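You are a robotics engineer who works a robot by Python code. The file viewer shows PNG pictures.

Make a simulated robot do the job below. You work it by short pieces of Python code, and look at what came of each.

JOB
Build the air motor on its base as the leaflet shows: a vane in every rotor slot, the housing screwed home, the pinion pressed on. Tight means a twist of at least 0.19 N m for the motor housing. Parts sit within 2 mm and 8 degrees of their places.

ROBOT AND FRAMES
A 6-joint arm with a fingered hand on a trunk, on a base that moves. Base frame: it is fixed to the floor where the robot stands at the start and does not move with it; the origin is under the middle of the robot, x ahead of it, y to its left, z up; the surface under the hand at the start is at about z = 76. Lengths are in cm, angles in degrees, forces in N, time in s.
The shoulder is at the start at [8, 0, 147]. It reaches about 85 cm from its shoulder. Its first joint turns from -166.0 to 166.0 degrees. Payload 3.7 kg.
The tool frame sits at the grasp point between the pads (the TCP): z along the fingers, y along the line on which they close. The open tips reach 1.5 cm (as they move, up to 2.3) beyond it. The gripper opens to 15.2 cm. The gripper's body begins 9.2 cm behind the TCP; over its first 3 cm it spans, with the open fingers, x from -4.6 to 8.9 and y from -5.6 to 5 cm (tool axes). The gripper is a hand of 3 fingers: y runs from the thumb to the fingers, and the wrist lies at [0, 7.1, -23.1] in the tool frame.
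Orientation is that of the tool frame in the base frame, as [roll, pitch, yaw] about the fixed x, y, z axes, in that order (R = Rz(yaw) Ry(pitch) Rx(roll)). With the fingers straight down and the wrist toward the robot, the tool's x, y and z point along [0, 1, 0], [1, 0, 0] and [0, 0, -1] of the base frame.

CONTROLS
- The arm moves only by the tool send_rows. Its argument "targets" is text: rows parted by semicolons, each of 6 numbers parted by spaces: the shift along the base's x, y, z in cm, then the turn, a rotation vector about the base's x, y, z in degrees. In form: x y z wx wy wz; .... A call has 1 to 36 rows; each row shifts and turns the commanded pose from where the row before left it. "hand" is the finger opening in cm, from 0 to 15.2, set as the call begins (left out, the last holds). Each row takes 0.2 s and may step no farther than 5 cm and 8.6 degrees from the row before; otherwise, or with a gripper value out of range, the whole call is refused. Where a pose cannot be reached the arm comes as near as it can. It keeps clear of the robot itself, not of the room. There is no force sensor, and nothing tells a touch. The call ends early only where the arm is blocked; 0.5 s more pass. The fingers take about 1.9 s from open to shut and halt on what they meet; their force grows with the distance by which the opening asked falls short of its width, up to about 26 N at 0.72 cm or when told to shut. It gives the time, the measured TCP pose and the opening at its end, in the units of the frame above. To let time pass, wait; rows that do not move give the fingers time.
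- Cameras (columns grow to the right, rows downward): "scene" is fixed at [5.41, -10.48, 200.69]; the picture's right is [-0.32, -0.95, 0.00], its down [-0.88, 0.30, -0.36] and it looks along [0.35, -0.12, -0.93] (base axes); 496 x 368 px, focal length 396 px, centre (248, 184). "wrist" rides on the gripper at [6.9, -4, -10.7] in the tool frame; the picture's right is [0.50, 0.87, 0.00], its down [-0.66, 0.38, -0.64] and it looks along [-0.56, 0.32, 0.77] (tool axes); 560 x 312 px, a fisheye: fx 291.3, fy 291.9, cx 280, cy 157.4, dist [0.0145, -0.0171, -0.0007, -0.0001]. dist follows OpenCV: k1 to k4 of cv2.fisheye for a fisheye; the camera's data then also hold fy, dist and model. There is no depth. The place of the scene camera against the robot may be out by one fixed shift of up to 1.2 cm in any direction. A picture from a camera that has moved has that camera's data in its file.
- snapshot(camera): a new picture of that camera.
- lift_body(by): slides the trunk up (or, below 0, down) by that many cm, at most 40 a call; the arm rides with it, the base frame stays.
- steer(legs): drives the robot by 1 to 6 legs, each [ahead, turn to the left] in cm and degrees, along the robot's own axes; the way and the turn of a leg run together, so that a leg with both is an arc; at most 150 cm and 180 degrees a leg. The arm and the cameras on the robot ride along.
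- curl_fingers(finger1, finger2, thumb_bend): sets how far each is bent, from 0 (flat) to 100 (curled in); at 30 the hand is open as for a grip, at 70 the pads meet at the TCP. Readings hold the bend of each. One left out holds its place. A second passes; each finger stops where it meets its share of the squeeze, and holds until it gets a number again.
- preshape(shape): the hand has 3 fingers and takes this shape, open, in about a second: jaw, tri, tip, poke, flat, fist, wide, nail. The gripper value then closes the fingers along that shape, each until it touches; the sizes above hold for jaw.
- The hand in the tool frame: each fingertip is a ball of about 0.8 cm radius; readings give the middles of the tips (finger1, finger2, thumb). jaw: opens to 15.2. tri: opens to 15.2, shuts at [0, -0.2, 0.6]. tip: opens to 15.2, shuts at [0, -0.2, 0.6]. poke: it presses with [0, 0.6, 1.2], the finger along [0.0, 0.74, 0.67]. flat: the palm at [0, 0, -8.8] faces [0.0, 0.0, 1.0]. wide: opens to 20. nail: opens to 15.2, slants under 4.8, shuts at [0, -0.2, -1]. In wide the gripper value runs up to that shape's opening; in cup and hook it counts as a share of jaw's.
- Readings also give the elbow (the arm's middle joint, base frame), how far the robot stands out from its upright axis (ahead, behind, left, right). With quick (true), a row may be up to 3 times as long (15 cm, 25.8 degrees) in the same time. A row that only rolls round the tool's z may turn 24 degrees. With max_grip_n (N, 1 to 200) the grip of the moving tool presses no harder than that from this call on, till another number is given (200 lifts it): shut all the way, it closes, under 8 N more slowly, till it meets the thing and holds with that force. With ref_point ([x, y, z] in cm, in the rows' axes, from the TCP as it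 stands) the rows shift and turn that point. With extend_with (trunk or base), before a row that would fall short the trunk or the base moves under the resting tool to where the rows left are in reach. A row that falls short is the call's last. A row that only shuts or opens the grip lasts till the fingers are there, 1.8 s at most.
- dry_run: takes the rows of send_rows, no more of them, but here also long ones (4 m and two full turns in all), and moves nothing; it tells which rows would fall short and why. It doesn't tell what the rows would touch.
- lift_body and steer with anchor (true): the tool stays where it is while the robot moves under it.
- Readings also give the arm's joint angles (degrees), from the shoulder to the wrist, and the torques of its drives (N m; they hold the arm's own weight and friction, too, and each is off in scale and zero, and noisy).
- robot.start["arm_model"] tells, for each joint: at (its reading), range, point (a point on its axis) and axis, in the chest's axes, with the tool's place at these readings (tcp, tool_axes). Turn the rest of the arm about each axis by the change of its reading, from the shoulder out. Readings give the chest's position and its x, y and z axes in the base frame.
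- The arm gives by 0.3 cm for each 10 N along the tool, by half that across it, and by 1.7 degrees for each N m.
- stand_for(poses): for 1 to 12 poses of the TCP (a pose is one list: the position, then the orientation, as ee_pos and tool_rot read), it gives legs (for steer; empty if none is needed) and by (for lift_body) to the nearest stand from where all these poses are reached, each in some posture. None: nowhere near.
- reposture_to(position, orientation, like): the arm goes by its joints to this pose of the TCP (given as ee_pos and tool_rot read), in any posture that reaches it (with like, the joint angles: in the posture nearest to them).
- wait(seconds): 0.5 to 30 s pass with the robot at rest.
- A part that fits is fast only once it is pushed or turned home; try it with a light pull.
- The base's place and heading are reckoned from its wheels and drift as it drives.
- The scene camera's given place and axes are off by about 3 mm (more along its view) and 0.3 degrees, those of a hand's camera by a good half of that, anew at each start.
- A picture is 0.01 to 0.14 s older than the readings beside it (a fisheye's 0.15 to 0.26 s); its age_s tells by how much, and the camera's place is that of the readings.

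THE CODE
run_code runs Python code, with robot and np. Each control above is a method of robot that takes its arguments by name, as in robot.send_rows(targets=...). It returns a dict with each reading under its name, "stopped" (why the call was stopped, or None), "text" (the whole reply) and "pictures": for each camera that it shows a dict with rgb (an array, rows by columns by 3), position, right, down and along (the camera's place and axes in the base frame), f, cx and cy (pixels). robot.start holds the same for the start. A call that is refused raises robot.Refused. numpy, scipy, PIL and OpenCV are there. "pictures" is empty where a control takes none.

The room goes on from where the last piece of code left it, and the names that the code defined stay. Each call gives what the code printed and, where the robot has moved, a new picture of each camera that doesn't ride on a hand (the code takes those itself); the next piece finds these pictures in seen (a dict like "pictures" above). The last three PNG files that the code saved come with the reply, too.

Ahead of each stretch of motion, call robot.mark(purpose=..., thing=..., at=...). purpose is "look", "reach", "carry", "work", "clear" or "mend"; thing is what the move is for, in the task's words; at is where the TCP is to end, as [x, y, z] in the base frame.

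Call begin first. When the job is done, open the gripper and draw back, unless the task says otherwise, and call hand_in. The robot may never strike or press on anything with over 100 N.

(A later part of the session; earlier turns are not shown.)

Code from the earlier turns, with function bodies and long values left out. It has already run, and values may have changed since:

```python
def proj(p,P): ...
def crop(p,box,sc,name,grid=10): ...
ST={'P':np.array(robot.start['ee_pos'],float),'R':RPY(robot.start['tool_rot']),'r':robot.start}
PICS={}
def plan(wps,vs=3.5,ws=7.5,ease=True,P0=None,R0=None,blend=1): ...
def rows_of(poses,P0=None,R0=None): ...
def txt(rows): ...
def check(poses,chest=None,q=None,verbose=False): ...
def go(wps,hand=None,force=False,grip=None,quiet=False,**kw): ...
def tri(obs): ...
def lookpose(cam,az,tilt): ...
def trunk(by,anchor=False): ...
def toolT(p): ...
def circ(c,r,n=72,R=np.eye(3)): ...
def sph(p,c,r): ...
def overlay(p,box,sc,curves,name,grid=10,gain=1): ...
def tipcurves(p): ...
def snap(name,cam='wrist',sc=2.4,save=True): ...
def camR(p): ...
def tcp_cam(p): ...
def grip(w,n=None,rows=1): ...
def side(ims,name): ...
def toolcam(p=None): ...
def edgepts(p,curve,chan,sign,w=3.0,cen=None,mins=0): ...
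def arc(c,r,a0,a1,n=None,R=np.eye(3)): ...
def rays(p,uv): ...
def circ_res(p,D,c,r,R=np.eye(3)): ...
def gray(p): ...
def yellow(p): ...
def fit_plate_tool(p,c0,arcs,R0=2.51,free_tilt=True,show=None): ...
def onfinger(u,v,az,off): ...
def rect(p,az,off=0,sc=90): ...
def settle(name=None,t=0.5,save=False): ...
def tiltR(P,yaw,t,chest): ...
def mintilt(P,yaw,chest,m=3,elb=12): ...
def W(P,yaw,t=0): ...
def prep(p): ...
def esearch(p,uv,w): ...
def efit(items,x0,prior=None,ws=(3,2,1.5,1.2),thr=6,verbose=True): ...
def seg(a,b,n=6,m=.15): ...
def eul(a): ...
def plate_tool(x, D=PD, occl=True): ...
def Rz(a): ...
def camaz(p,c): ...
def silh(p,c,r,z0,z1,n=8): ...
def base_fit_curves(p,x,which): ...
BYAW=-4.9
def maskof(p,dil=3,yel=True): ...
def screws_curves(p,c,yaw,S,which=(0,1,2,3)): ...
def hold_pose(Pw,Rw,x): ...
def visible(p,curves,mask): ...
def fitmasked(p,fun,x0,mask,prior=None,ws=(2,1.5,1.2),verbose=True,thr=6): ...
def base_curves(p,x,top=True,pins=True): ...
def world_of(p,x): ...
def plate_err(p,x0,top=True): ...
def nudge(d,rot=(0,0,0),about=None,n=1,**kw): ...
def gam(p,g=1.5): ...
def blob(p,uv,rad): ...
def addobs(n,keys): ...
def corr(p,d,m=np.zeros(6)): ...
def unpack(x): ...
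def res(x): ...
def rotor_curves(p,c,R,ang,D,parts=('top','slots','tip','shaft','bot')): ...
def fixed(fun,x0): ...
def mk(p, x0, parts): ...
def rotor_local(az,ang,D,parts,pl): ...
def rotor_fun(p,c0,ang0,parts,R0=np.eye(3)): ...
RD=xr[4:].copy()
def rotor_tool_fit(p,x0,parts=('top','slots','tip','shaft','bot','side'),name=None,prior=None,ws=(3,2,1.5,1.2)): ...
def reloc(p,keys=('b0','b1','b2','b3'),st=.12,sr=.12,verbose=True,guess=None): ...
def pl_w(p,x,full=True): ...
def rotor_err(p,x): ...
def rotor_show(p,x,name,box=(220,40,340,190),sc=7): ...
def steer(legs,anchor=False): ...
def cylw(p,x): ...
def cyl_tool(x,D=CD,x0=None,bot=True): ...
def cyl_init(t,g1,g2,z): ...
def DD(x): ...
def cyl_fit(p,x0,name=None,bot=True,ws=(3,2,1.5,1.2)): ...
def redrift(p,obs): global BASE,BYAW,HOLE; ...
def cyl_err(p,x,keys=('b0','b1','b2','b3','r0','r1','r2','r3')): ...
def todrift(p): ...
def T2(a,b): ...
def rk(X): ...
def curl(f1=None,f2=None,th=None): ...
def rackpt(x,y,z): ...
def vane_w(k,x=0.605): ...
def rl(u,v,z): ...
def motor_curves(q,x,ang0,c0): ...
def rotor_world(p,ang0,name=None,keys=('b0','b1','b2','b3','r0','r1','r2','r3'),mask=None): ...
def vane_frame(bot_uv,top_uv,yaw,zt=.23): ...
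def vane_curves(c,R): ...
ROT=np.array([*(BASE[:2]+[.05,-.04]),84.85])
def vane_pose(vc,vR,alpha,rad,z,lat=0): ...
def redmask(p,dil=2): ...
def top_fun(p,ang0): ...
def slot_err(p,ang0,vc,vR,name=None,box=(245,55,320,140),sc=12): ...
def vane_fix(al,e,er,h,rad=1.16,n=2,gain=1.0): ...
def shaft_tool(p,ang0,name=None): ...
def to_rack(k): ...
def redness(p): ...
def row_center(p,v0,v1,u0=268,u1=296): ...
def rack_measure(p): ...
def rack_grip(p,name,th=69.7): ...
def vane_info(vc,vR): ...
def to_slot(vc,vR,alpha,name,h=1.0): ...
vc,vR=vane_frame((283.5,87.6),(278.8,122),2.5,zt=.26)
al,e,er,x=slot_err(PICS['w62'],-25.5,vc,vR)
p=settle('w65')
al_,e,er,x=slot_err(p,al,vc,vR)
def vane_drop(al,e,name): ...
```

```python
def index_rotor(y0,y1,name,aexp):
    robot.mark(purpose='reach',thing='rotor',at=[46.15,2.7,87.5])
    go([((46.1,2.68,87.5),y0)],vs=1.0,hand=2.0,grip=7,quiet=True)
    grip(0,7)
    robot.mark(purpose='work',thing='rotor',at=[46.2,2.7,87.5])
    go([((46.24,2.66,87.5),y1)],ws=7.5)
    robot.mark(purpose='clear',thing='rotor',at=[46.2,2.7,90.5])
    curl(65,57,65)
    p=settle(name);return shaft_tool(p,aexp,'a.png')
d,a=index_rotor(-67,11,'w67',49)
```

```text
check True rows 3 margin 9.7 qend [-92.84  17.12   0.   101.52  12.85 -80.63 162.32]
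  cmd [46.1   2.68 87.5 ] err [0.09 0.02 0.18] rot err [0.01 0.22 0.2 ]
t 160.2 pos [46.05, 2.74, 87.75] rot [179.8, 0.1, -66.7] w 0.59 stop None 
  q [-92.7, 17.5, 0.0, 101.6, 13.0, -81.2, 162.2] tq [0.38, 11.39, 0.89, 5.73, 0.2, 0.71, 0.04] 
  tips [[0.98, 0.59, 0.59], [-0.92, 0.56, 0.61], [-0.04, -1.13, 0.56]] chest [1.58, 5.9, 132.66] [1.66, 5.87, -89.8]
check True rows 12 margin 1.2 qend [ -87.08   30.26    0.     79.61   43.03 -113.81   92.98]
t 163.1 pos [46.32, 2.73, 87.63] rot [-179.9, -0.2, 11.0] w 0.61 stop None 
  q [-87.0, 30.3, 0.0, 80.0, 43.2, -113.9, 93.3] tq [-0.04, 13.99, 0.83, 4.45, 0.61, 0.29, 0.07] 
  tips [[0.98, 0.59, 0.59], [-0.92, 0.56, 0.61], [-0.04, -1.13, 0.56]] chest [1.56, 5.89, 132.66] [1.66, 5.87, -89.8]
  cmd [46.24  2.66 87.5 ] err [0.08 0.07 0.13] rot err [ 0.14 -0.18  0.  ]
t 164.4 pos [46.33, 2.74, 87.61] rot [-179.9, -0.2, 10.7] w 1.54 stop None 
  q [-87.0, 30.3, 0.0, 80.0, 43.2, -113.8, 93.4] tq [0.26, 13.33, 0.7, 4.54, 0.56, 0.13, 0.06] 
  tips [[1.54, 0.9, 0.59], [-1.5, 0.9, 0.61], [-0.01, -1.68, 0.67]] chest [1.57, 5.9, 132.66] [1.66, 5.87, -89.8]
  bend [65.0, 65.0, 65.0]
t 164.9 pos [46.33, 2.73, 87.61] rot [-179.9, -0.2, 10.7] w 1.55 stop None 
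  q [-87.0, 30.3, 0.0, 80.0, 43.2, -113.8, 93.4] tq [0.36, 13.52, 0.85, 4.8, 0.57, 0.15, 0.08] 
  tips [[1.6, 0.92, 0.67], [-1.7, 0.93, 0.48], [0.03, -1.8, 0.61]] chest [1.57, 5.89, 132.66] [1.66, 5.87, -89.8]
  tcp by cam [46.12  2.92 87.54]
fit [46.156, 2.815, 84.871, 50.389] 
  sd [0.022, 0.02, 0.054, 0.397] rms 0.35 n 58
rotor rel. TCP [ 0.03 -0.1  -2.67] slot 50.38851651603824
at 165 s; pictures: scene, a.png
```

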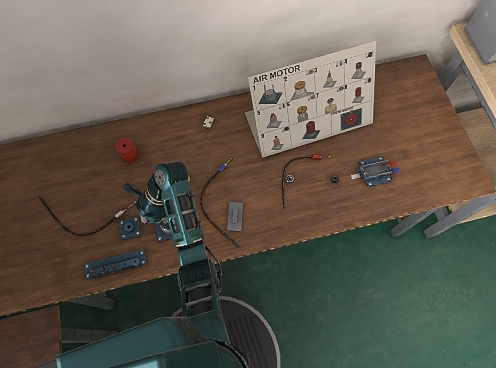

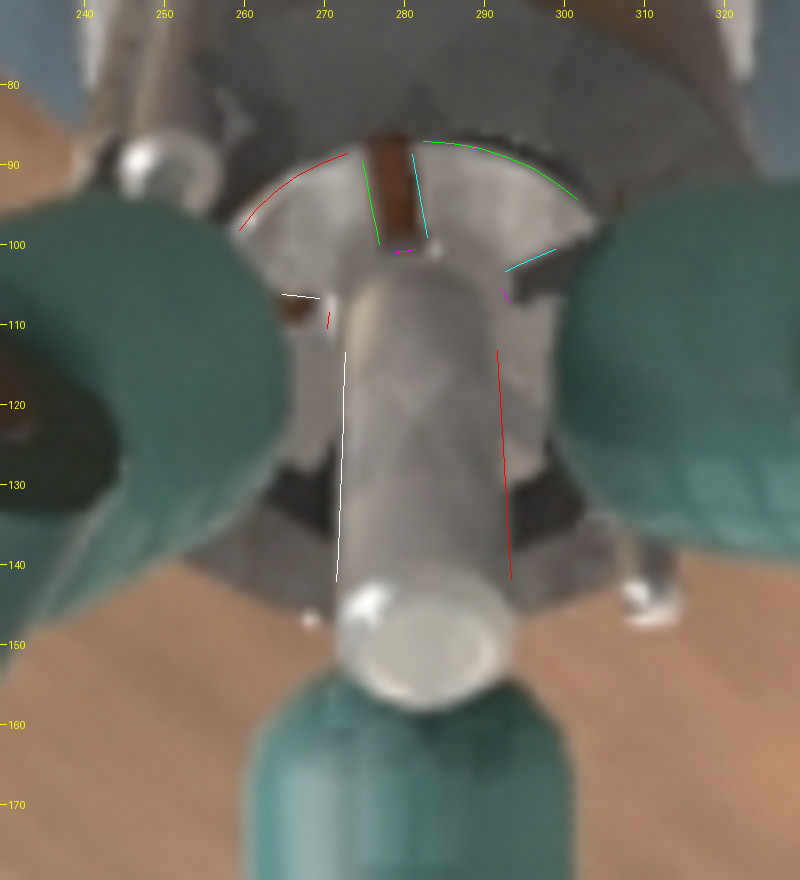

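```python
RACKOFF=np.array([37.99,19.21,80.36])-Rz(BYAW)@[0,3.21,0]
tgt=to_rack(2)
p=settle('w68')
crop(gam(p,1.4),(240,75,325,150),11,'a.png',grid=5);rack_measure(p)
```

```text
check True rows 15 margin 2.7 qend [-119.71   13.5     0.     90.9    16.8   -67.96  154.17]
t 168.3 pos [38.31, 22.61, 80.44] rot [-179.9, -0.1, -35.3] w 1.55 stop None 
  q [-119.6, 13.8, 0.0, 90.8, 16.8, -68.1, 154.1] tq [0.58, 10.5, 0.73, 5.74, 0.34, 0.66, 0.01] 
  tips [[1.6, 0.92, 0.67], [-2.97, 1.77, 0.68], [0.03, -1.8, 0.61]] chest [1.57, 5.89, 132.66] [1.66, 5.87, -89.8]
  cmd [38.29 22.41 80.36] err [0.02 0.2  0.08] rot err [ 0.02 -0.14  0.15]
t 168.8 pos [38.43, 22.5, 80.41] rot [-179.8, -0.2, -35.3] w 1.55 stop None 
  q [-119.6, 13.7, 0.0, 90.9, 16.8, -68.1, 154.1] tq [0.15, 9.89, 0.93, 5.55, 0.26, 0.58, 0.07] 
  tips [[1.6, 0.92, 0.67], [-2.97, 1.77, 0.68], [0.03, -1.8, 0.61]] chest [1.56, 5.89, 132.66] [1.66, 5.87, -89.8]
  tcp by cam [38.32 22.55 80.49]
vane u 282.6 top edge v 120.3 ztop 0.28 radial 0.52 lateral 0.11
at 169 s; pictures: scene, a.png
```

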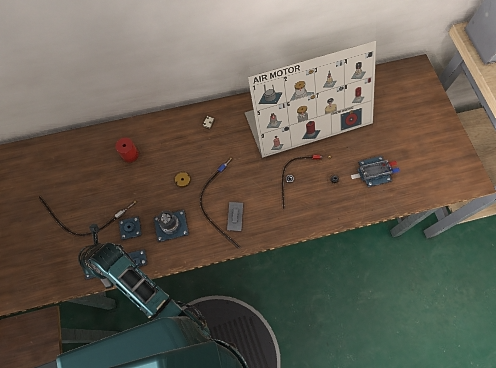

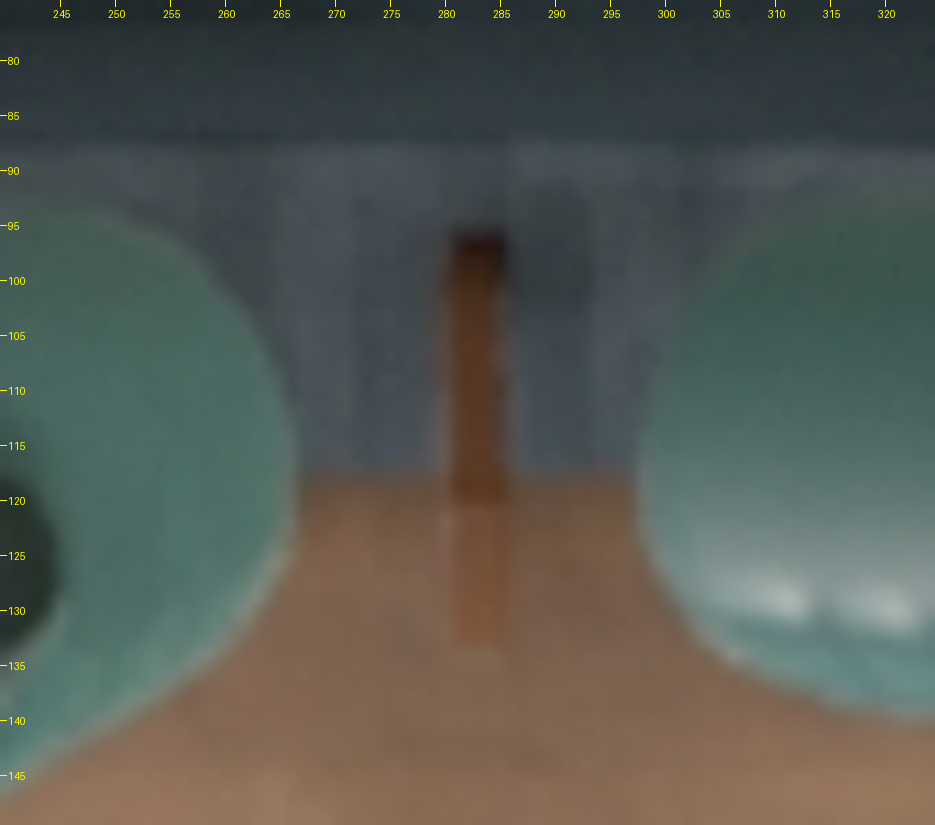

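```python
p=rack_grip(PICS['w68'],'w69',th=70.2)
```

```text
vane u 282.6 top edge v 120.3 ztop 0.28 radial 0.52 lateral 0.11
check True rows 1 margin 18.0 qend [-119.59   13.56    0.     90.71   16.9   -67.87  154.  ]
  cmd [38.36 22.35 80.31] err [-0.03  0.04  0.15] rot err [-0.03 -0.22  0.15]
t 170.5 pos [38.34, 22.39, 80.47] rot [-179.8, -0.2, -35.3] w 0.08 stop None 
  q [-119.5, 13.6, 0.0, 91.0, 16.9, -68.2, 154.0] tq [0.26, 10.3, 0.78, 5.42, 0.24, 0.6, 0.07] 
  tips [[0.8, 0.44, 0.69], [-2.97, 1.77, 0.68], [0.02, -0.95, 0.74]] chest [1.56, 5.9, 132.66] [1.66, 5.87, -89.8]
  bend [70.0, 56.0, 70.0]
check True rows 4 margin 16.6 qend [-119.57   14.13    0.     94.71   16.43  -72.26  155.38]
  cmd [38.36 22.35 82.51] err [0.18 0.12 0.21] rot err [ 0.05 -0.28  0.15]
t 172.2 pos [38.54, 22.46, 82.7] rot [-179.8, -0.2, -35.3] w 0.0 stop None 
  q [-119.4, 14.4, 0.0, 94.8, 16.5, -72.6, 155.3] tq [0.2, 10.57, 0.73, 5.22, 0.22, 0.61, 0.07] 
  tips [[0.62, 0.37, 0.57], [-2.97, 1.77, 0.68], [0.03, -0.89, 0.6]] chest [1.56, 5.9, 132.66] [1.66, 5.87, -89.8]
  tcp by cam [38.47 22.38 82.61]
at 172 s; pictures: scene, a.png
```

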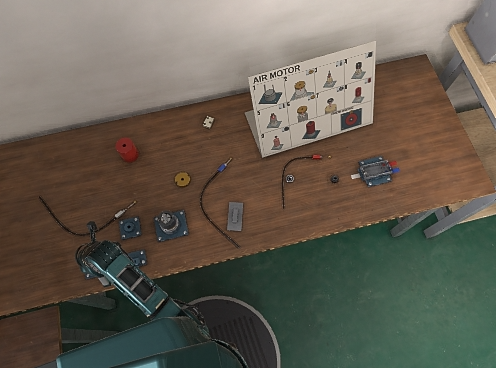

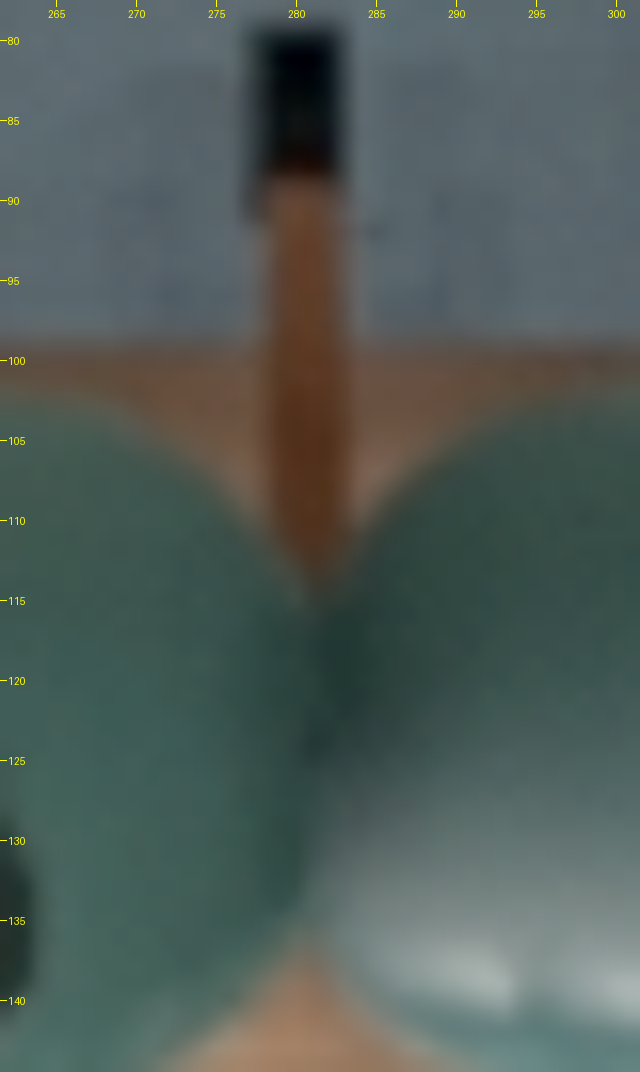

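```python
vc,vR=vane_frame((280.4,88.5),(281.1,123),0,zt=.28);vane_info(vc,vR)
al,e,er,x=to_slot(vc,vR,-21.6,'w70',h=.6)
```

```text
radial 0.46 lat 0.01 swing 1.4 lean -0.5
check True rows 13 margin 15.0 qend [-89.92  21.72   0.    98.1   23.55 -88.08 148.05]
  cmd [46.88  2.41 89.05] err [ 0.01  0.16 -0.02] rot err [-0.14 -0.11 -0.2 ]
t 175.8 pos [46.89, 2.54, 89.06] rot [178.9, 0.8, -51.8] w 0.0 stop None 
  q [-90.0, 21.7, 0.0, 98.6, 23.3, -88.3, 148.3] tq [0.21, 11.72, 0.84, 5.2, 0.32, 0.55, 0.08] 
  tips [[0.62, 0.37, 0.57], [-2.97, 1.77, 0.68], [0.03, -0.89, 0.6]] chest [1.57, 5.9, 132.66] [1.66, 5.87, -89.8]
  tcp by cam [46.72  2.55 89.25]
fit [46.061, 2.767, 84.863, -22.08, -0.023, -0.014] 
  sd [0.016, 0.008, 0.03, 0.299, 0.007, 0.007] rms 0.26 n 88
slot -22.1 vane foot: radial 1.069 lateral 0.014 height 0.79 rot [-0.01 -0.08  0.42]
at 176 s; pictures: scene, a.png, b.png
```

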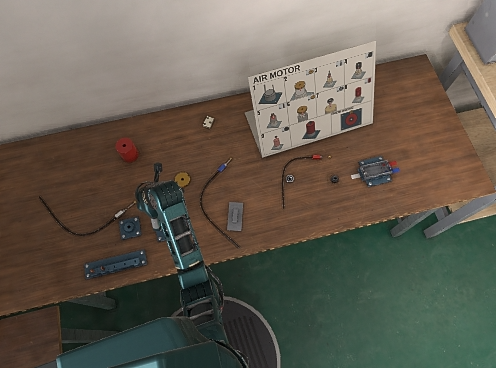

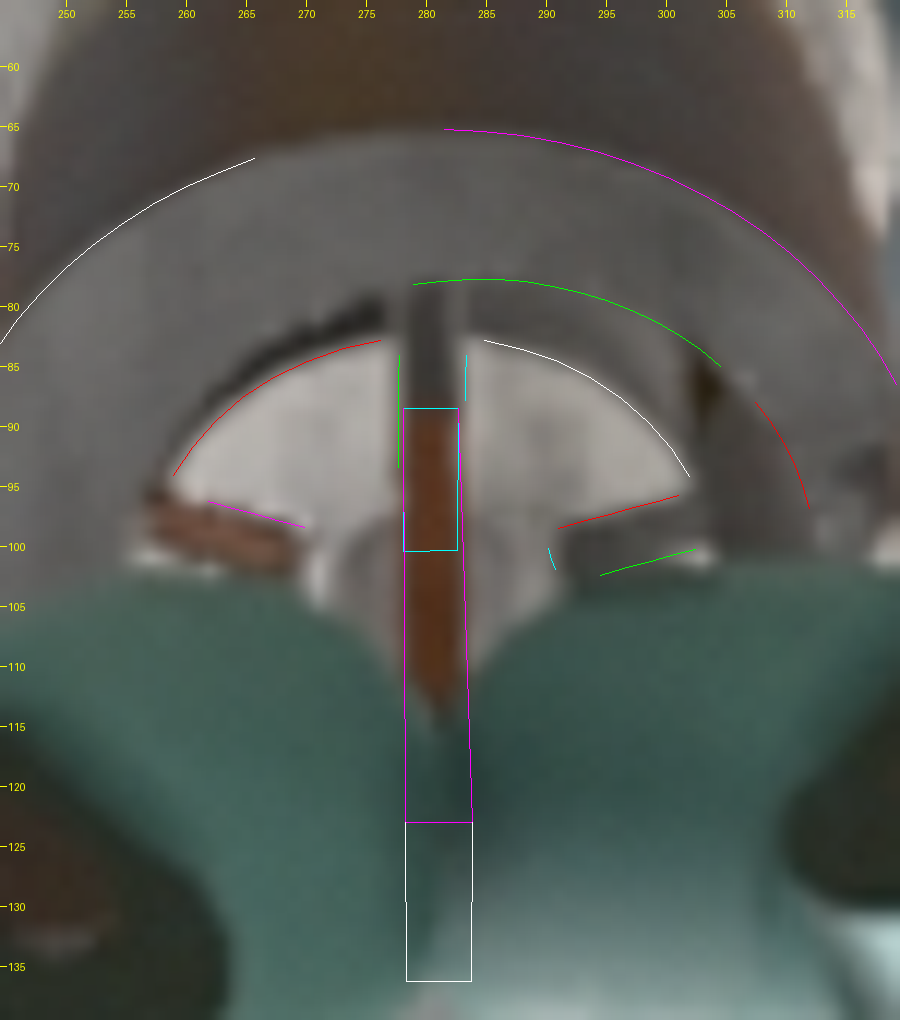

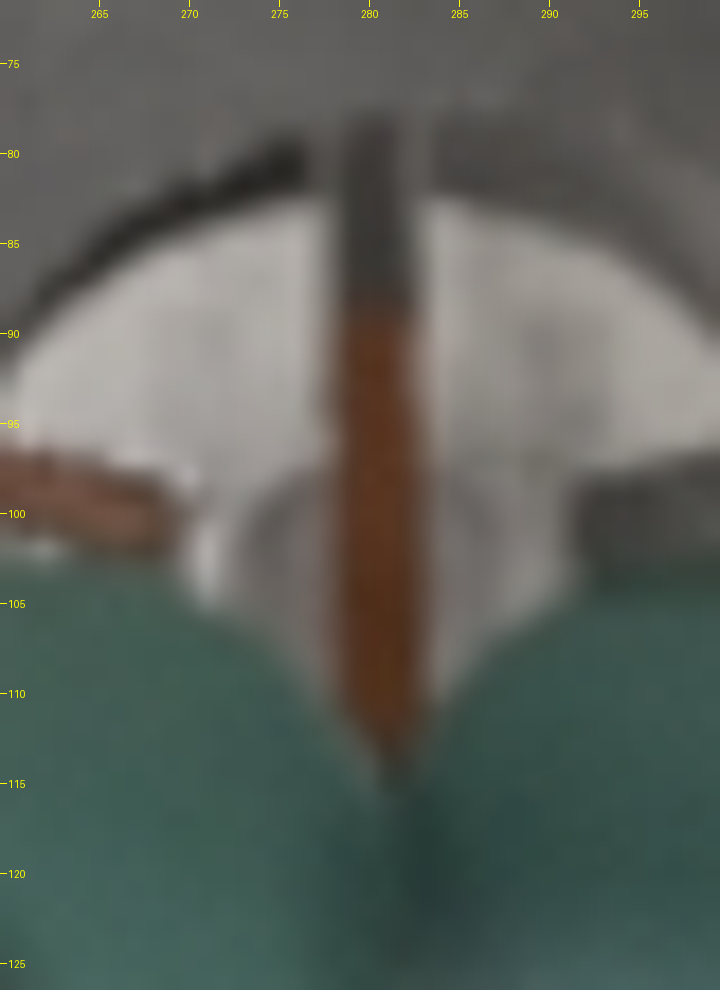

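```python
r=nudge(Rz(al)@[.04,0,-.5],n=2)
p=settle('w71');al_,e,er,x=slot_err(p,al,vc,vR)
ims=[crop(gam(p,1.3),(260,72,300,127),15,None,grid=5)]
if abs(e[1])<.035 and 1.08<e[0]<1.26:
    r=nudge(Rz(al)@[0,-e[1]*.5,-.65],n=4)
    p=snap('w72',save=False);al_,e,er,x=slot_err(p,al,vc,vR);ims.append(crop(gam(p,1.3),(260,72,300,127),15,None,grid=5))
side(ims,'b.png')
```

```text
check True rows 2 margin 24.2 qend [-89.9   21.45   0.    97.37  23.58 -87.17 147.63]
t 176.4 pos [46.91, 2.52, 88.61] rot [178.9, 0.8, -51.8] w 0.0 stop None 
  q [-90.0, 21.5, 0.0, 97.8, 23.3, -87.4, 148.0] tq [0.32, 11.45, 0.78, 5.03, 0.36, 0.59, 0.05] 
  tips [[0.62, 0.37, 0.57], [-2.97, 1.77, 0.68], [0.03, -0.89, 0.6]] chest [1.57, 5.89, 132.66] [1.66, 5.87, -89.8]
  cmd [46.92  2.4  88.55] err [-0.01  0.12  0.06] rot err [-0.14 -0.11 -0.2 ]
t 176.9 pos [46.91, 2.52, 88.62] rot [178.9, 0.8, -51.8] w 0.0 stop None 
  q [-90.0, 21.5, 0.0, 97.9, 23.3, -87.4, 148.0] tq [0.24, 11.53, 0.66, 5.25, 0.38, 0.51, 0.09] 
  tips [[0.62, 0.37, 0.57], [-2.97, 1.77, 0.68], [0.03, -0.89, 0.6]] chest [1.57, 5.89, 132.66] [1.66, 5.87, -89.8]
  tcp by cam [46.8   2.59 88.72]
fit [46.112, 2.8, 84.825, -20.943, -0.035, -0.011] 
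  sd [0.019, 0.009, 0.038, 0.44, 0.007, 0.009] rms 0.26 n 68
slot -20.9 vane foot: radial 1.104 lateral 0.009 height 0.30 rot [ 0.02 -0.26 -0.61]
check True rows 4 margin 24.5 qend [-89.91  21.06   0.    96.5   23.6  -86.01 147.13]
t 177.9 pos [46.82, 2.42, 88.06] rot [178.9, 0.8, -51.7] w 0.0 stop None 
  q [-89.8, 21.1, 0.0, 97.0, 23.4, -86.4, 147.3] tq [0.4, 11.32, 0.8, 5.1, 0.33, 0.6, 0.05] 
  tips [[0.62, 0.37, 0.57], [-2.97, 1.77, 0.68], [0.03, -0.89, 0.6]] chest [1.56, 5.89, 132.66] [1.66, 5.87, -89.8]
  cmd [46.92  2.39 87.9 ] err [-0.1   0.03  0.16] rot err [-0.14 -0.11 -0.1 ]
fit [46.16, 2.686, 84.813, -22.642, -0.042, -0.013] 
  sd [0.031, 0.017, 0.061, 0.828, 0.01, 0.014] rms 0.32 n 62
slot -22.6 vane foot: radial 1.071 lateral -0.041 height -0.31 rot [-0.15 -0.14  0.93]
at 178 s; pictures: scene, b.png
```

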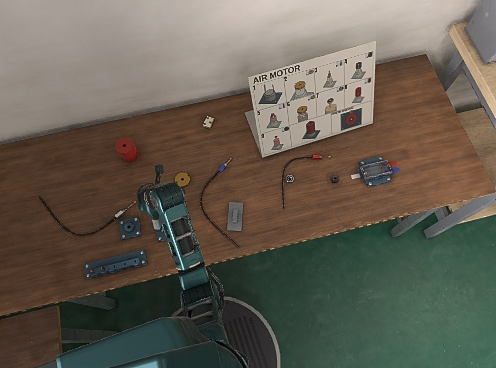

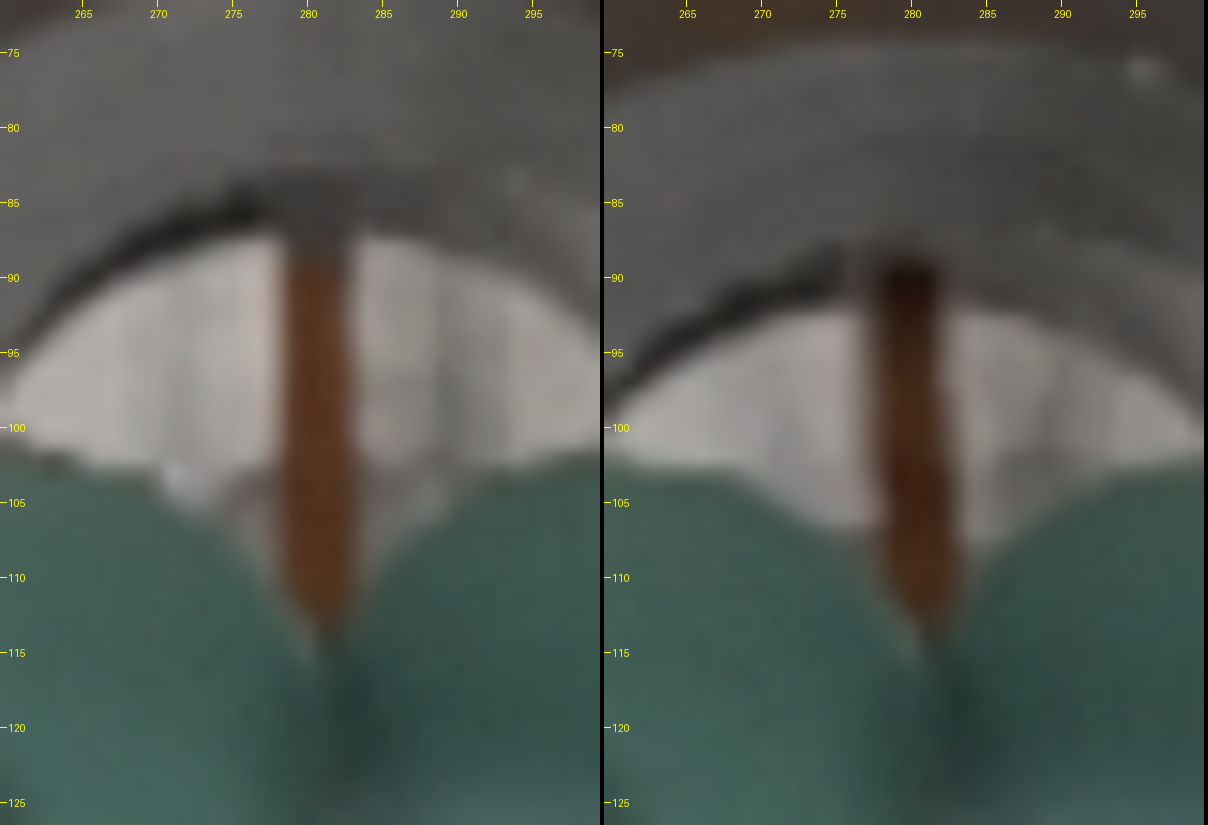

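```python
vane_drop(al,e,'w73')
```

```text
check True rows 4 margin 25.1 qend [-89.88  20.48   0.    94.59  23.71 -83.75 146.11]
  cmd [46.96  2.38 86.66] err [-0.04  0.01  0.16] rot err [-0.14 -0.11 -0.2 ]
t 180.3 pos [46.91, 2.38, 86.83] rot [178.9, 0.8, -51.8] w 1.78 stop None 
  q [-89.8, 20.5, 0.0, 95.2, 23.5, -84.1, 146.4] tq [0.19, 11.92, 0.66, 5.24, 0.32, 0.54, 0.04] 
  tips [[1.64, 0.88, 0.63], [-2.97, 1.77, 0.68], [-0.07, -1.91, 0.57]] chest [1.56, 5.89, 132.66] [1.66, 5.87, -89.8]
  bend [64.0, 56.0, 64.0]
at 180 s; pictures: scene, a.png
```

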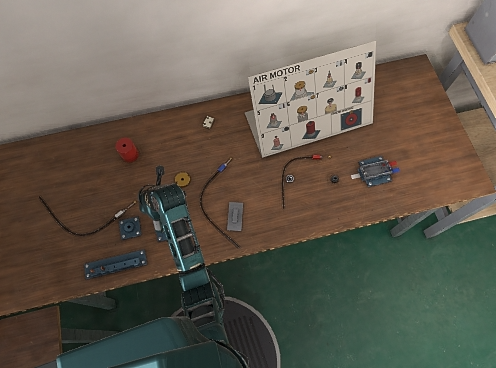

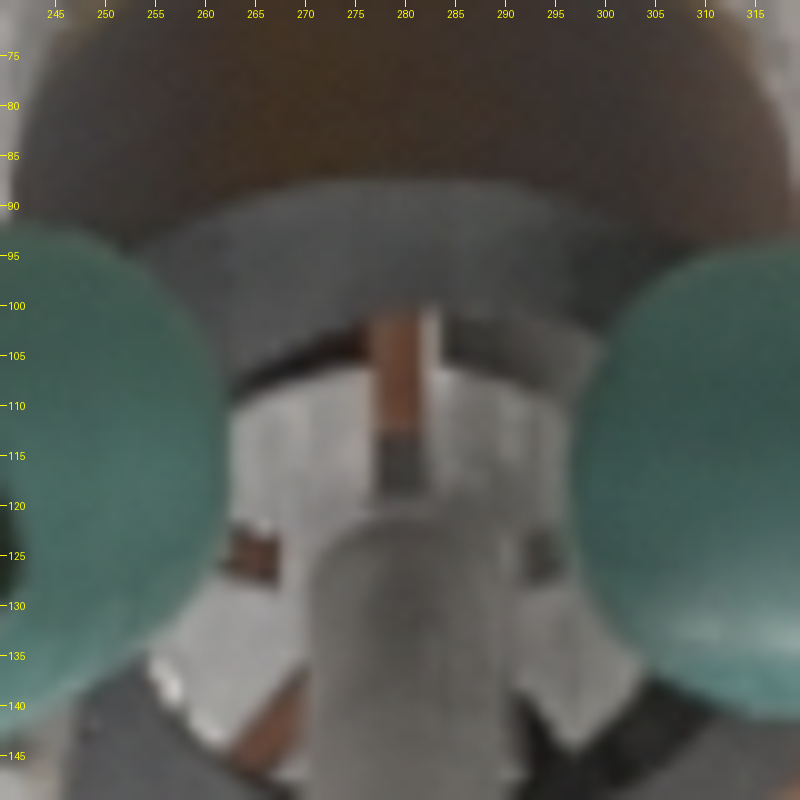

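```python
d,a=index_rotor(-63,11,'w74',50)
if abs(a-50)<8:
    RACKOFF=np.array([38.36,22.35,80.31])-Rz(BYAW)@[0,6.42,0]
    tgt=to_rack(3)
    p=settle('w75')
    crop(gam(p,1.4),(240,75,325,150),11,'b.png',grid=5);rack_measure(p)
```

```text
check True rows 3 margin 13.7 qend [-92.16  17.42   0.   101.07  15.71 -81.49 158.25]
  cmd [46.1   2.68 87.5 ] err [-0.11  0.09  0.18] rot err [ 0.  -0.  -0.1]
t 182.4 pos [45.99, 2.76, 87.66] rot [179.9, -0.1, -63.0] w 0.46 stop None 
  q [-92.2, 17.7, 0.0, 101.1, 15.5, -81.9, 158.3] tq [0.32, 11.63, 0.79, 5.24, 0.23, 0.77, 0.01] 
  tips [[1.02, 0.64, 0.59], [-0.83, 0.56, 0.72], [-0.06, -1.19, 0.71]] chest [1.56, 5.9, 132.65] [1.66, 5.87, -89.8]
check True rows 11 margin 1.2 qend [ -87.08   30.3     0.     79.56   43.03 -113.81   92.97]
t 185.1 pos [46.34, 2.84, 87.61] rot [-179.8, -0.1, 11.1] w 0.48 stop None 
  q [-87.0, 30.4, 0.0, 79.8, 43.3, -114.0, 93.1] tq [-0.7, 14.49, 0.86, 5.07, 1.17, 0.4, 0.04] 
  tips [[1.02, 0.64, 0.59], [-0.86, 0.49, 0.55], [-0.01, -1.3, 0.62]] chest [1.64, 5.9, 132.66] [1.66, 5.87, -89.8]
  cmd [46.24  2.66 87.5 ] err [0.1  0.18 0.11] rot err [ 0.22 -0.06  0.1 ]
t 186.4 pos [46.32, 2.75, 87.6] rot [-179.7, -0.1, 11.0] w 1.51 stop None 
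  q [-87.0, 30.4, 0.0, 79.9, 43.3, -114.0, 93.3] tq [0.26, 13.22, 0.84, 4.66, 0.57, 0.14, 0.06] 
  tips [[1.47, 0.87, 0.63], [-1.56, 0.9, 0.63], [-0.02, -1.76, 0.6]] chest [1.53, 5.92, 132.65] [1.66, 5.87, -89.8]
  bend [65.0, 65.0, 65.0]
t 186.9 pos [46.32, 2.74, 87.59] rot [-179.7, -0.1, 11.0] w 1.56 stop None 
  q [-87.0, 30.4, 0.0, 79.9, 43.3, -114.0, 93.3] tq [0.32, 13.39, 0.69, 4.73, 0.58, 0.12, 0.07] 
  tips [[1.47, 0.87, 0.63], [-1.76, 1.02, 0.75], [-0.02, -1.76, 0.6]] chest [1.53, 5.91, 132.65] [1.66, 5.87, -89.8]
  tcp by cam [46.22  2.8  87.71]
fit [46.23, 2.602, 85.019, 63.342] 
  sd [0.025, 0.025, 0.052, 0.478] rms 0.45 n 62
rotor rel. TCP [ 0.01 -0.2  -2.69] slot 63.34218280179561
at 187 s; pictures: scene, a.png
```

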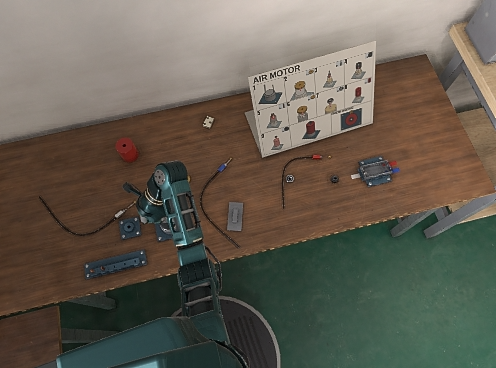

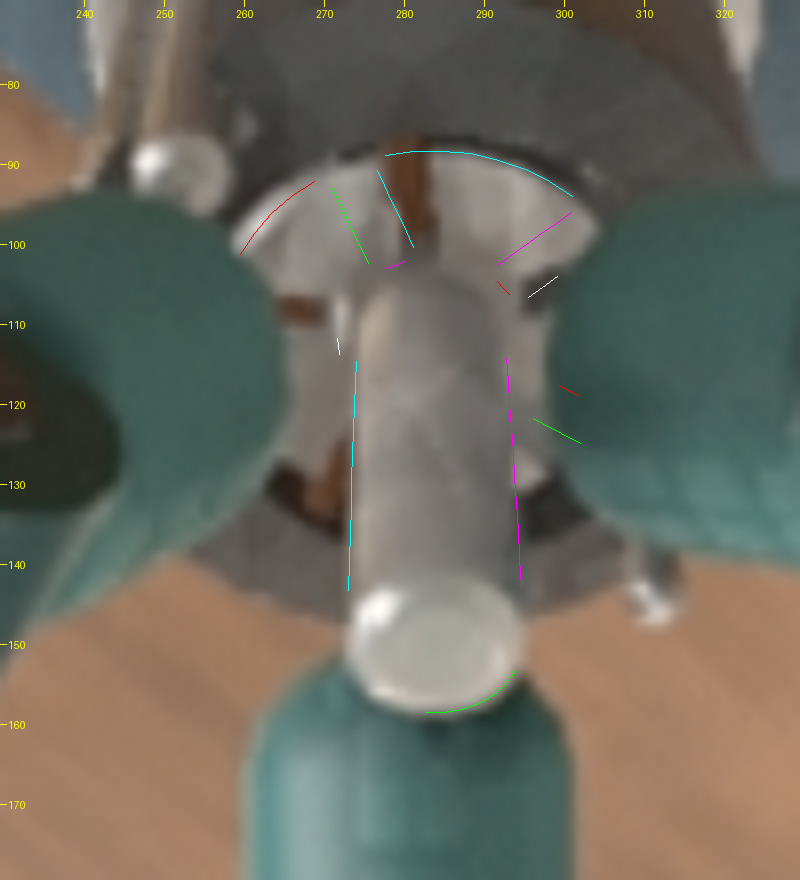

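```python
def shaft_tool(p,ang0,name=None,dang=(-6,-3,0,3,6)):
    best=None
    for da in dang:
      for dxy in ((0,0),(0,-.15),(0,.15)):
        c0=ROT+[dxy[0],dxy[1],0];f=rotor_fun(p,c0,ang0+da,('top','slots','tip','shaft'))
        g=lambda x,f=f:f(np.array(x[:3]),np.eye(3),x[3],RD)
        x,gg=fitmasked(p,g,[*c0,ang0+da],maskof(p,2,False),prior=[.3,.3,.05,10],ws=(2.5,2,1.5,1),thr=5,verbose=False)
        sc=sum(esearch(p,proj(p,c),.6)[2].clip(0,40).sum() for c in gg(x))
        if best is None or sc>best[0]: best=(sc,x,gg)
    sc,x,gg=best;P,R=tcp_cam(p);print('rotor',x,'rel. TCP',x[:3]-P)
    if name: overlay(p,(230,70,330,180),8,gg(x),name,gain=1.3)
    return x[:3]-P,x[3]
d,a=shaft_tool(PICS['w74'],47,'a.png')
if abs(a-47)<6:
    RACKOFF=np.array([38.36,22.35,80.31])-Rz(BYAW)@[0,6.42,0]
    tgt=to_rack(3)
    p=settle('w75')
    crop(gam(p,1.4),(240,75,325,150),11,'b.png',grid=5);rack_measure(p)
```

```text
rotor [46.22  2.59 85.01 48.84] rel. TCP [ 0.   -0.21 -2.71]
check True rows 17 margin 2.6 qend [-123.33   16.92    0.     85.79   14.69  -65.38  157.36]
t 190.9 pos [38.75, 25.71, 80.29] rot [179.9, 0.0, -35.3] w 1.56 stop None 
  q [-123.4, 17.2, 0.0, 85.6, 14.6, -65.4, 157.4] tq [0.4, 10.83, 0.73, 5.96, 0.3, 0.58, 0.03] 
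  tips [[1.47, 0.87, 0.63], [-3.08, 1.75, 0.63], [-0.02, -1.76, 0.6]] chest [1.52, 5.91, 132.65] [1.66, 5.87, -89.8]
  cmd [38.66 25.55 80.31] err [ 0.09  0.16 -0.02] rot err [-0.08  0.06  0.15]
t 191.4 pos [38.76, 25.7, 80.31] rot [-180.0, 0.0, -35.3] w 1.56 stop None 
  q [-123.4, 17.1, 0.0, 85.6, 14.7, -65.5, 157.4] tq [0.31, 11.09, 0.9, 5.54, 0.23, 0.57, 0.07] 
  tips [[1.47, 0.87, 0.63], [-3.08, 1.75, 0.63], [-0.02, -1.76, 0.6]] chest [1.52, 5.91, 132.65] [1.66, 5.87, -89.8]
  tcp by cam [38.57 25.81 80.31]
vane u 283.3 top edge v 122.4 ztop 0.14 radial 0.50 lateral 0.14
at 191 s; pictures: scene, a.png, b.png
```

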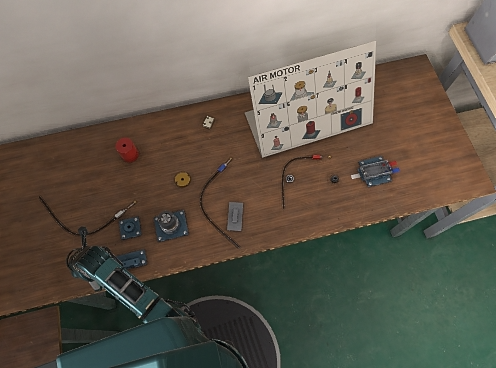

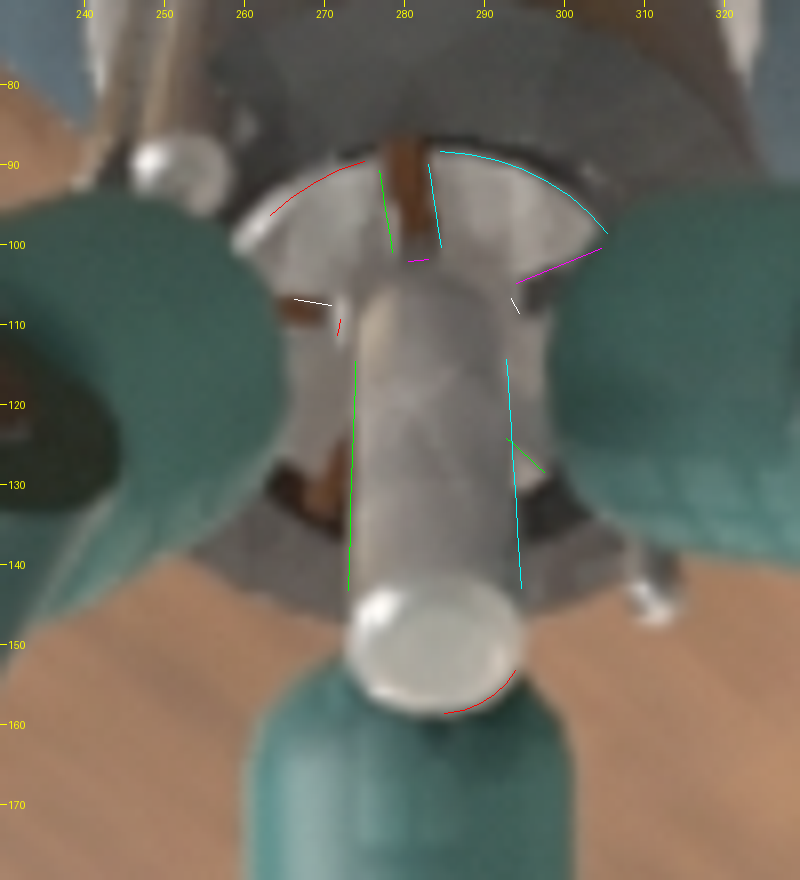

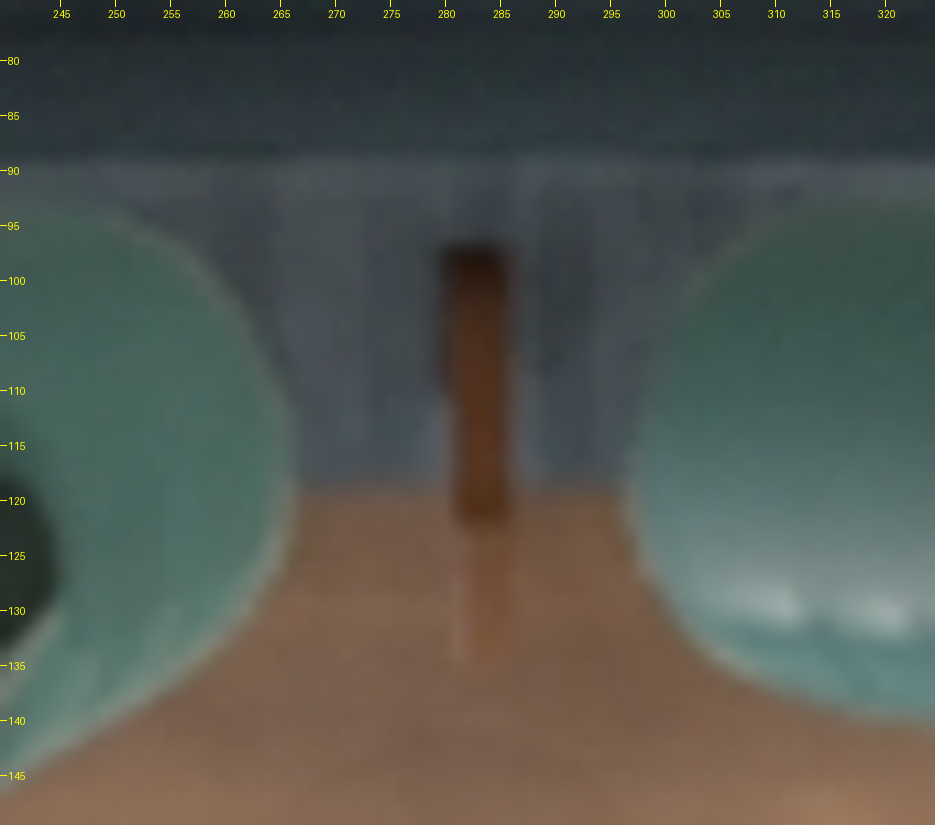

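```python
p=rack_grip(PICS['w75'],'w76',th=70.2)
def vane_px(p):
    u0=row_center(p,90,95);u1=row_center(p,104,110)
    ui=int(round(u0));a=redness(p)[:,ui-1:ui+2].mean(1);d=np.gradient(a);k=82+np.argmax(d[82:96]);v=k+.5*(d[k-1]-d[k+1])/(d[k-1]-2*d[k]+d[k+1])
    print('u at 92: %.1f, at 106.5: %.1f, end v %.1f'%(u0,u1,v))
vane_px(p)
```

```text
vane u 283.3 top edge v 122.4 ztop 0.14 radial 0.50 lateral 0.14
check True rows 1 margin 14.7 qend [-123.19   16.93    0.     85.97   14.76  -65.6   157.26]
  cmd [38.71 25.46 80.4 ] err [0.13 0.15 0.11] rot err [ 0.   -0.    0.15]
t 193.1 pos [38.84, 25.61, 80.52] rot [-180.0, 0.0, -35.3] w 0.13 stop None 
  q [-123.2, 17.1, 0.0, 85.9, 14.8, -65.7, 157.3] tq [0.18, 11.18, 1.02, 5.33, 0.2, 0.59, 0.07] 
  tips [[0.87, 0.5, 0.64], [-3.08, 1.75, 0.63], [-0.05, -0.92, 0.76]] chest [1.52, 5.92, 132.65] [1.66, 5.87, -89.8]
  bend [69.0, 56.0, 70.0]
check True rows 4 margin 13.5 qend [-123.18   17.42    0.     90.05   14.3   -70.02  158.48]
  cmd [38.71 25.46 82.6 ] err [0.06 0.13 0.11] rot err [ 0.   -0.    0.15]
t 194.7 pos [38.78, 25.6, 82.69] rot [-180.0, 0.0, -35.3] w 0.0 stop None 
  q [-123.2, 17.7, 0.0, 90.0, 14.3, -70.3, 158.5] tq [0.19, 11.49, 0.8, 5.32, 0.21, 0.63, 0.05] 
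  tips [[0.8, 0.42, 0.62], [-3.08, 1.75, 0.63], [0.07, -0.82, 0.53]] chest [1.52, 5.92, 132.65] [1.66, 5.87, -89.8]
  tcp by cam [38.75 25.53 82.71]
u at 92: 280.9, at 106.5: 281.4, end v 89.1
at 195 s; pictures: scene, a.png
```

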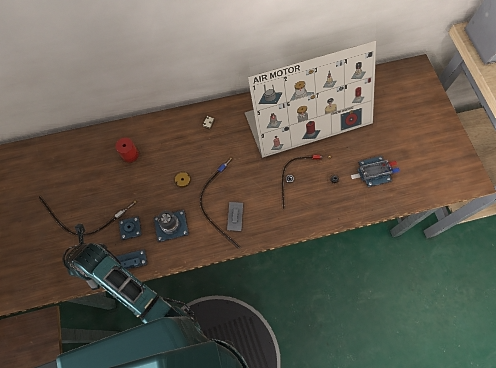

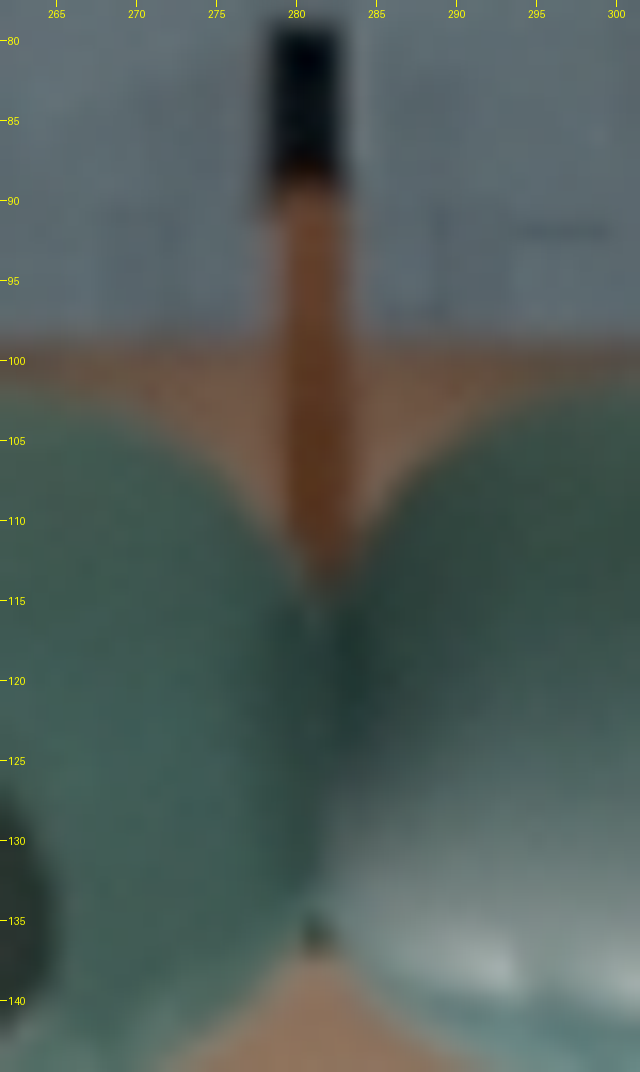

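```python
vc,vR=vane_frame((280.9,89.0),(281.8,123),0,zt=.28);vane_info(vc,vR)
al,e,er,x=to_slot(vc,vR,-23.5,'w77',h=.45)
```

```text
radial 0.43 lat 0.03 swing 0.9 lean -0.5
check True rows 14 margin 12.2 qend [-90.3   21.16   0.    98.61  22.11 -86.9  149.55]
  cmd [46.88  2.42 88.89] err [-0.01  0.05 -0.06] rot err [-0.2  -0.02  0.  ]
t 198.4 pos [46.88, 2.49, 88.86] rot [179.0, 0.2, -53.5] w 0.0 stop None 
  q [-90.4, 21.2, 0.0, 98.8, 21.8, -86.9, 149.7] tq [0.29, 11.41, 0.92, 5.25, 0.31, 0.57, 0.09] 
  tips [[0.8, 0.42, 0.62], [-3.08, 1.75, 0.63], [0.07, -0.82, 0.53]] chest [1.52, 5.92, 132.65] [1.66, 5.87, -89.8]
  tcp by cam [46.9   2.54 88.86]
fit [46.153, 2.724, 84.825, -24.514, -0.017, 0.045] 
  sd [0.019, 0.01, 0.04, 0.518, 0.008, 0.009] rms 0.27 n 73
slot -24.5 vane foot: radial 1.142 lateral 0.076 height 0.45 rot [-0.12 -0.3   1.04]
at 198 s; pictures: scene, a.png, b.png
```

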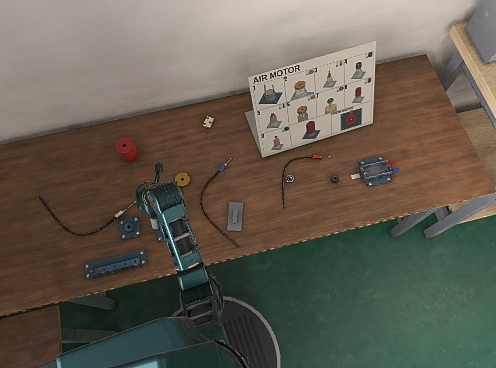

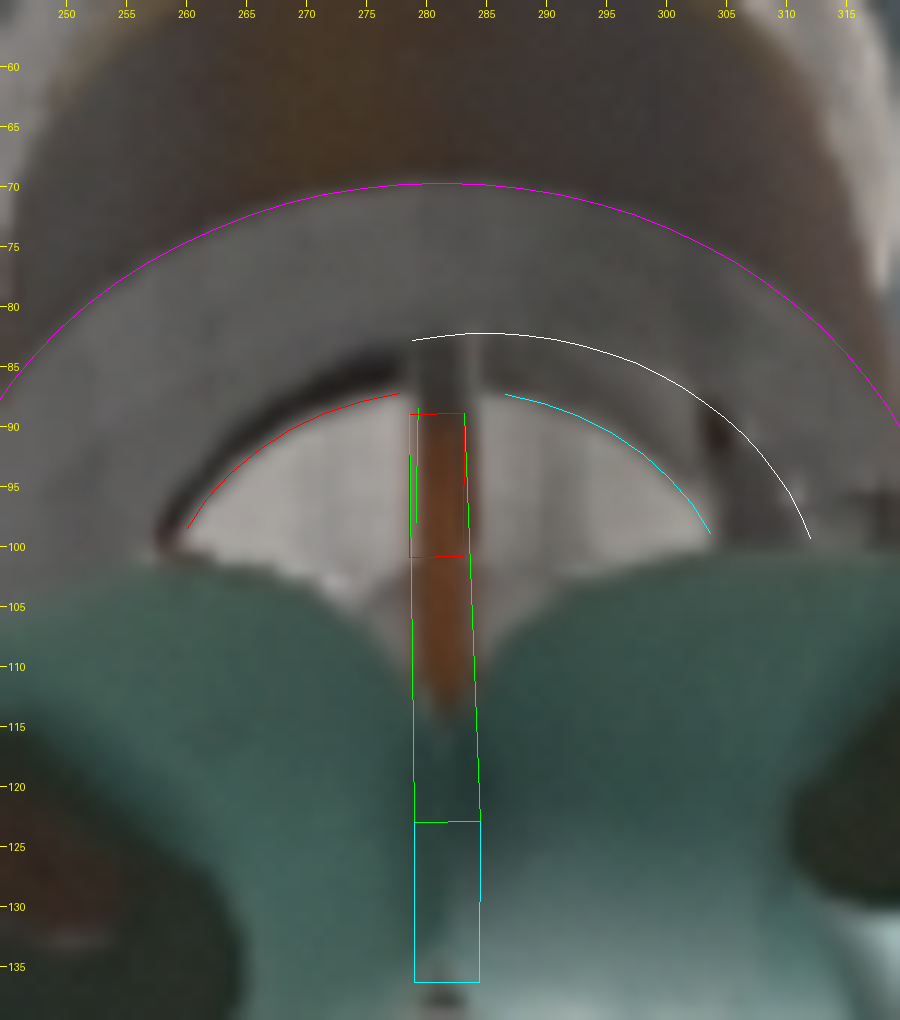

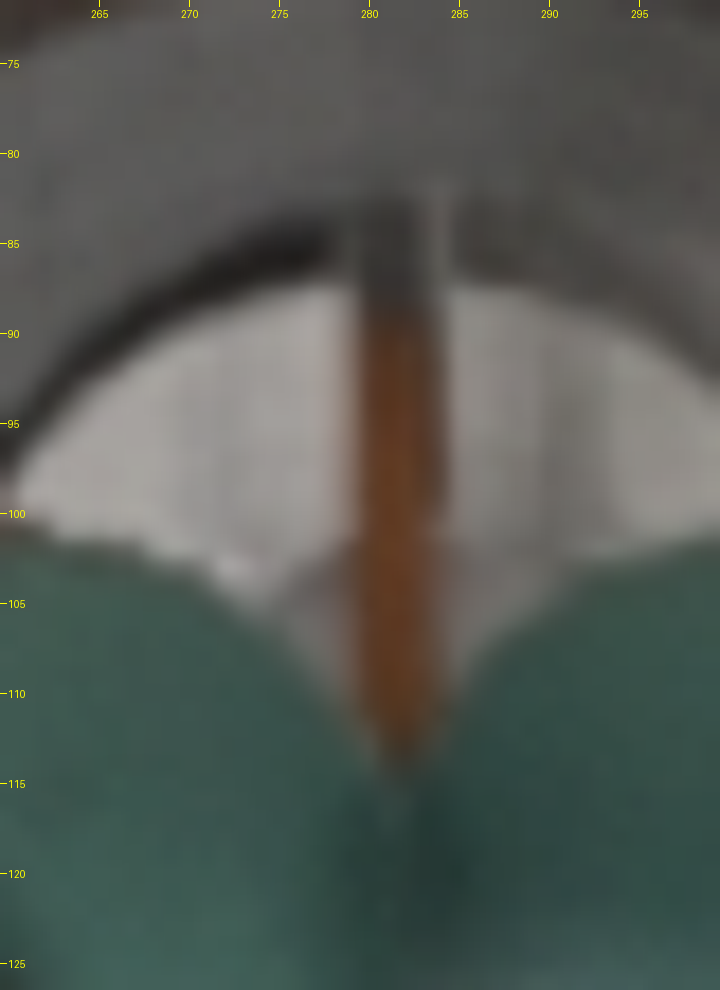

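```python
def slot_px(p):
    g=p['rgb'].astype(float)[...,2]
    return g
r=nudge(Rz(al)@[0,-.04,-.27],n=1)
p=settle('w78');al_,e,er,x=slot_err(p,al,vc,vR)
ims=[crop(gam(p,1.3),(260,72,300,127),15,None,grid=5)]
if -.02<e[1]<.045 and 1.06<e[0]<1.26:
    r=nudge(Rz(al)@[0,0,-.6],n=4)
    p=snap('w79',save=False);al_,e,er,x=slot_err(p,al,vc,vR);ims.append(crop(gam(p,1.3),(260,72,300,127),15,None,grid=5))
side(ims,'b.png')
```

```text
check True rows 1 margin 22.7 qend [-90.25  20.97   0.    98.3   22.15 -86.44 149.32]
t 199.0 pos [47.01, 2.45, 88.6] rot [179.0, 0.2, -53.5] w 0.0 stop None 
  q [-90.4, 21.1, 0.0, 98.3, 21.8, -86.4, 149.5] tq [0.31, 11.41, 0.8, 4.92, 0.32, 0.65, 0.01] 
  tips [[0.8, 0.42, 0.62], [-3.08, 1.75, 0.63], [0.07, -0.82, 0.53]] chest [1.52, 5.91, 132.65] [1.66, 5.87, -89.8]
  cmd [46.87  2.38 88.62] err [ 0.14  0.07 -0.02] rot err [-0.28 -0.08  0.  ]
t 199.5 pos [47.0, 2.45, 88.59] rot [179.0, 0.2, -53.5] w 0.0 stop None 
  q [-90.4, 21.1, 0.0, 98.3, 21.8, -86.4, 149.5] tq [0.22, 11.66, 0.84, 5.25, 0.31, 0.54, 0.08] 
  tips [[0.8, 0.42, 0.62], [-3.08, 1.75, 0.63], [0.07, -0.82, 0.53]] chest [1.52, 5.91, 132.65] [1.66, 5.87, -89.8]
  tcp by cam [46.77  2.51 88.74]
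fit [45.944, 2.707, 84.867, -23.859, -0.009, 0.036] 
  sd [0.019, 0.01, 0.038, 0.552, 0.008, 0.009] rms 0.28 n 66
slot -23.9 vane foot: radial 1.218 lateral 0.080 height 0.29 rot [-0.18 -0.15  0.42]
at 199 s; pictures: scene, b.png
```

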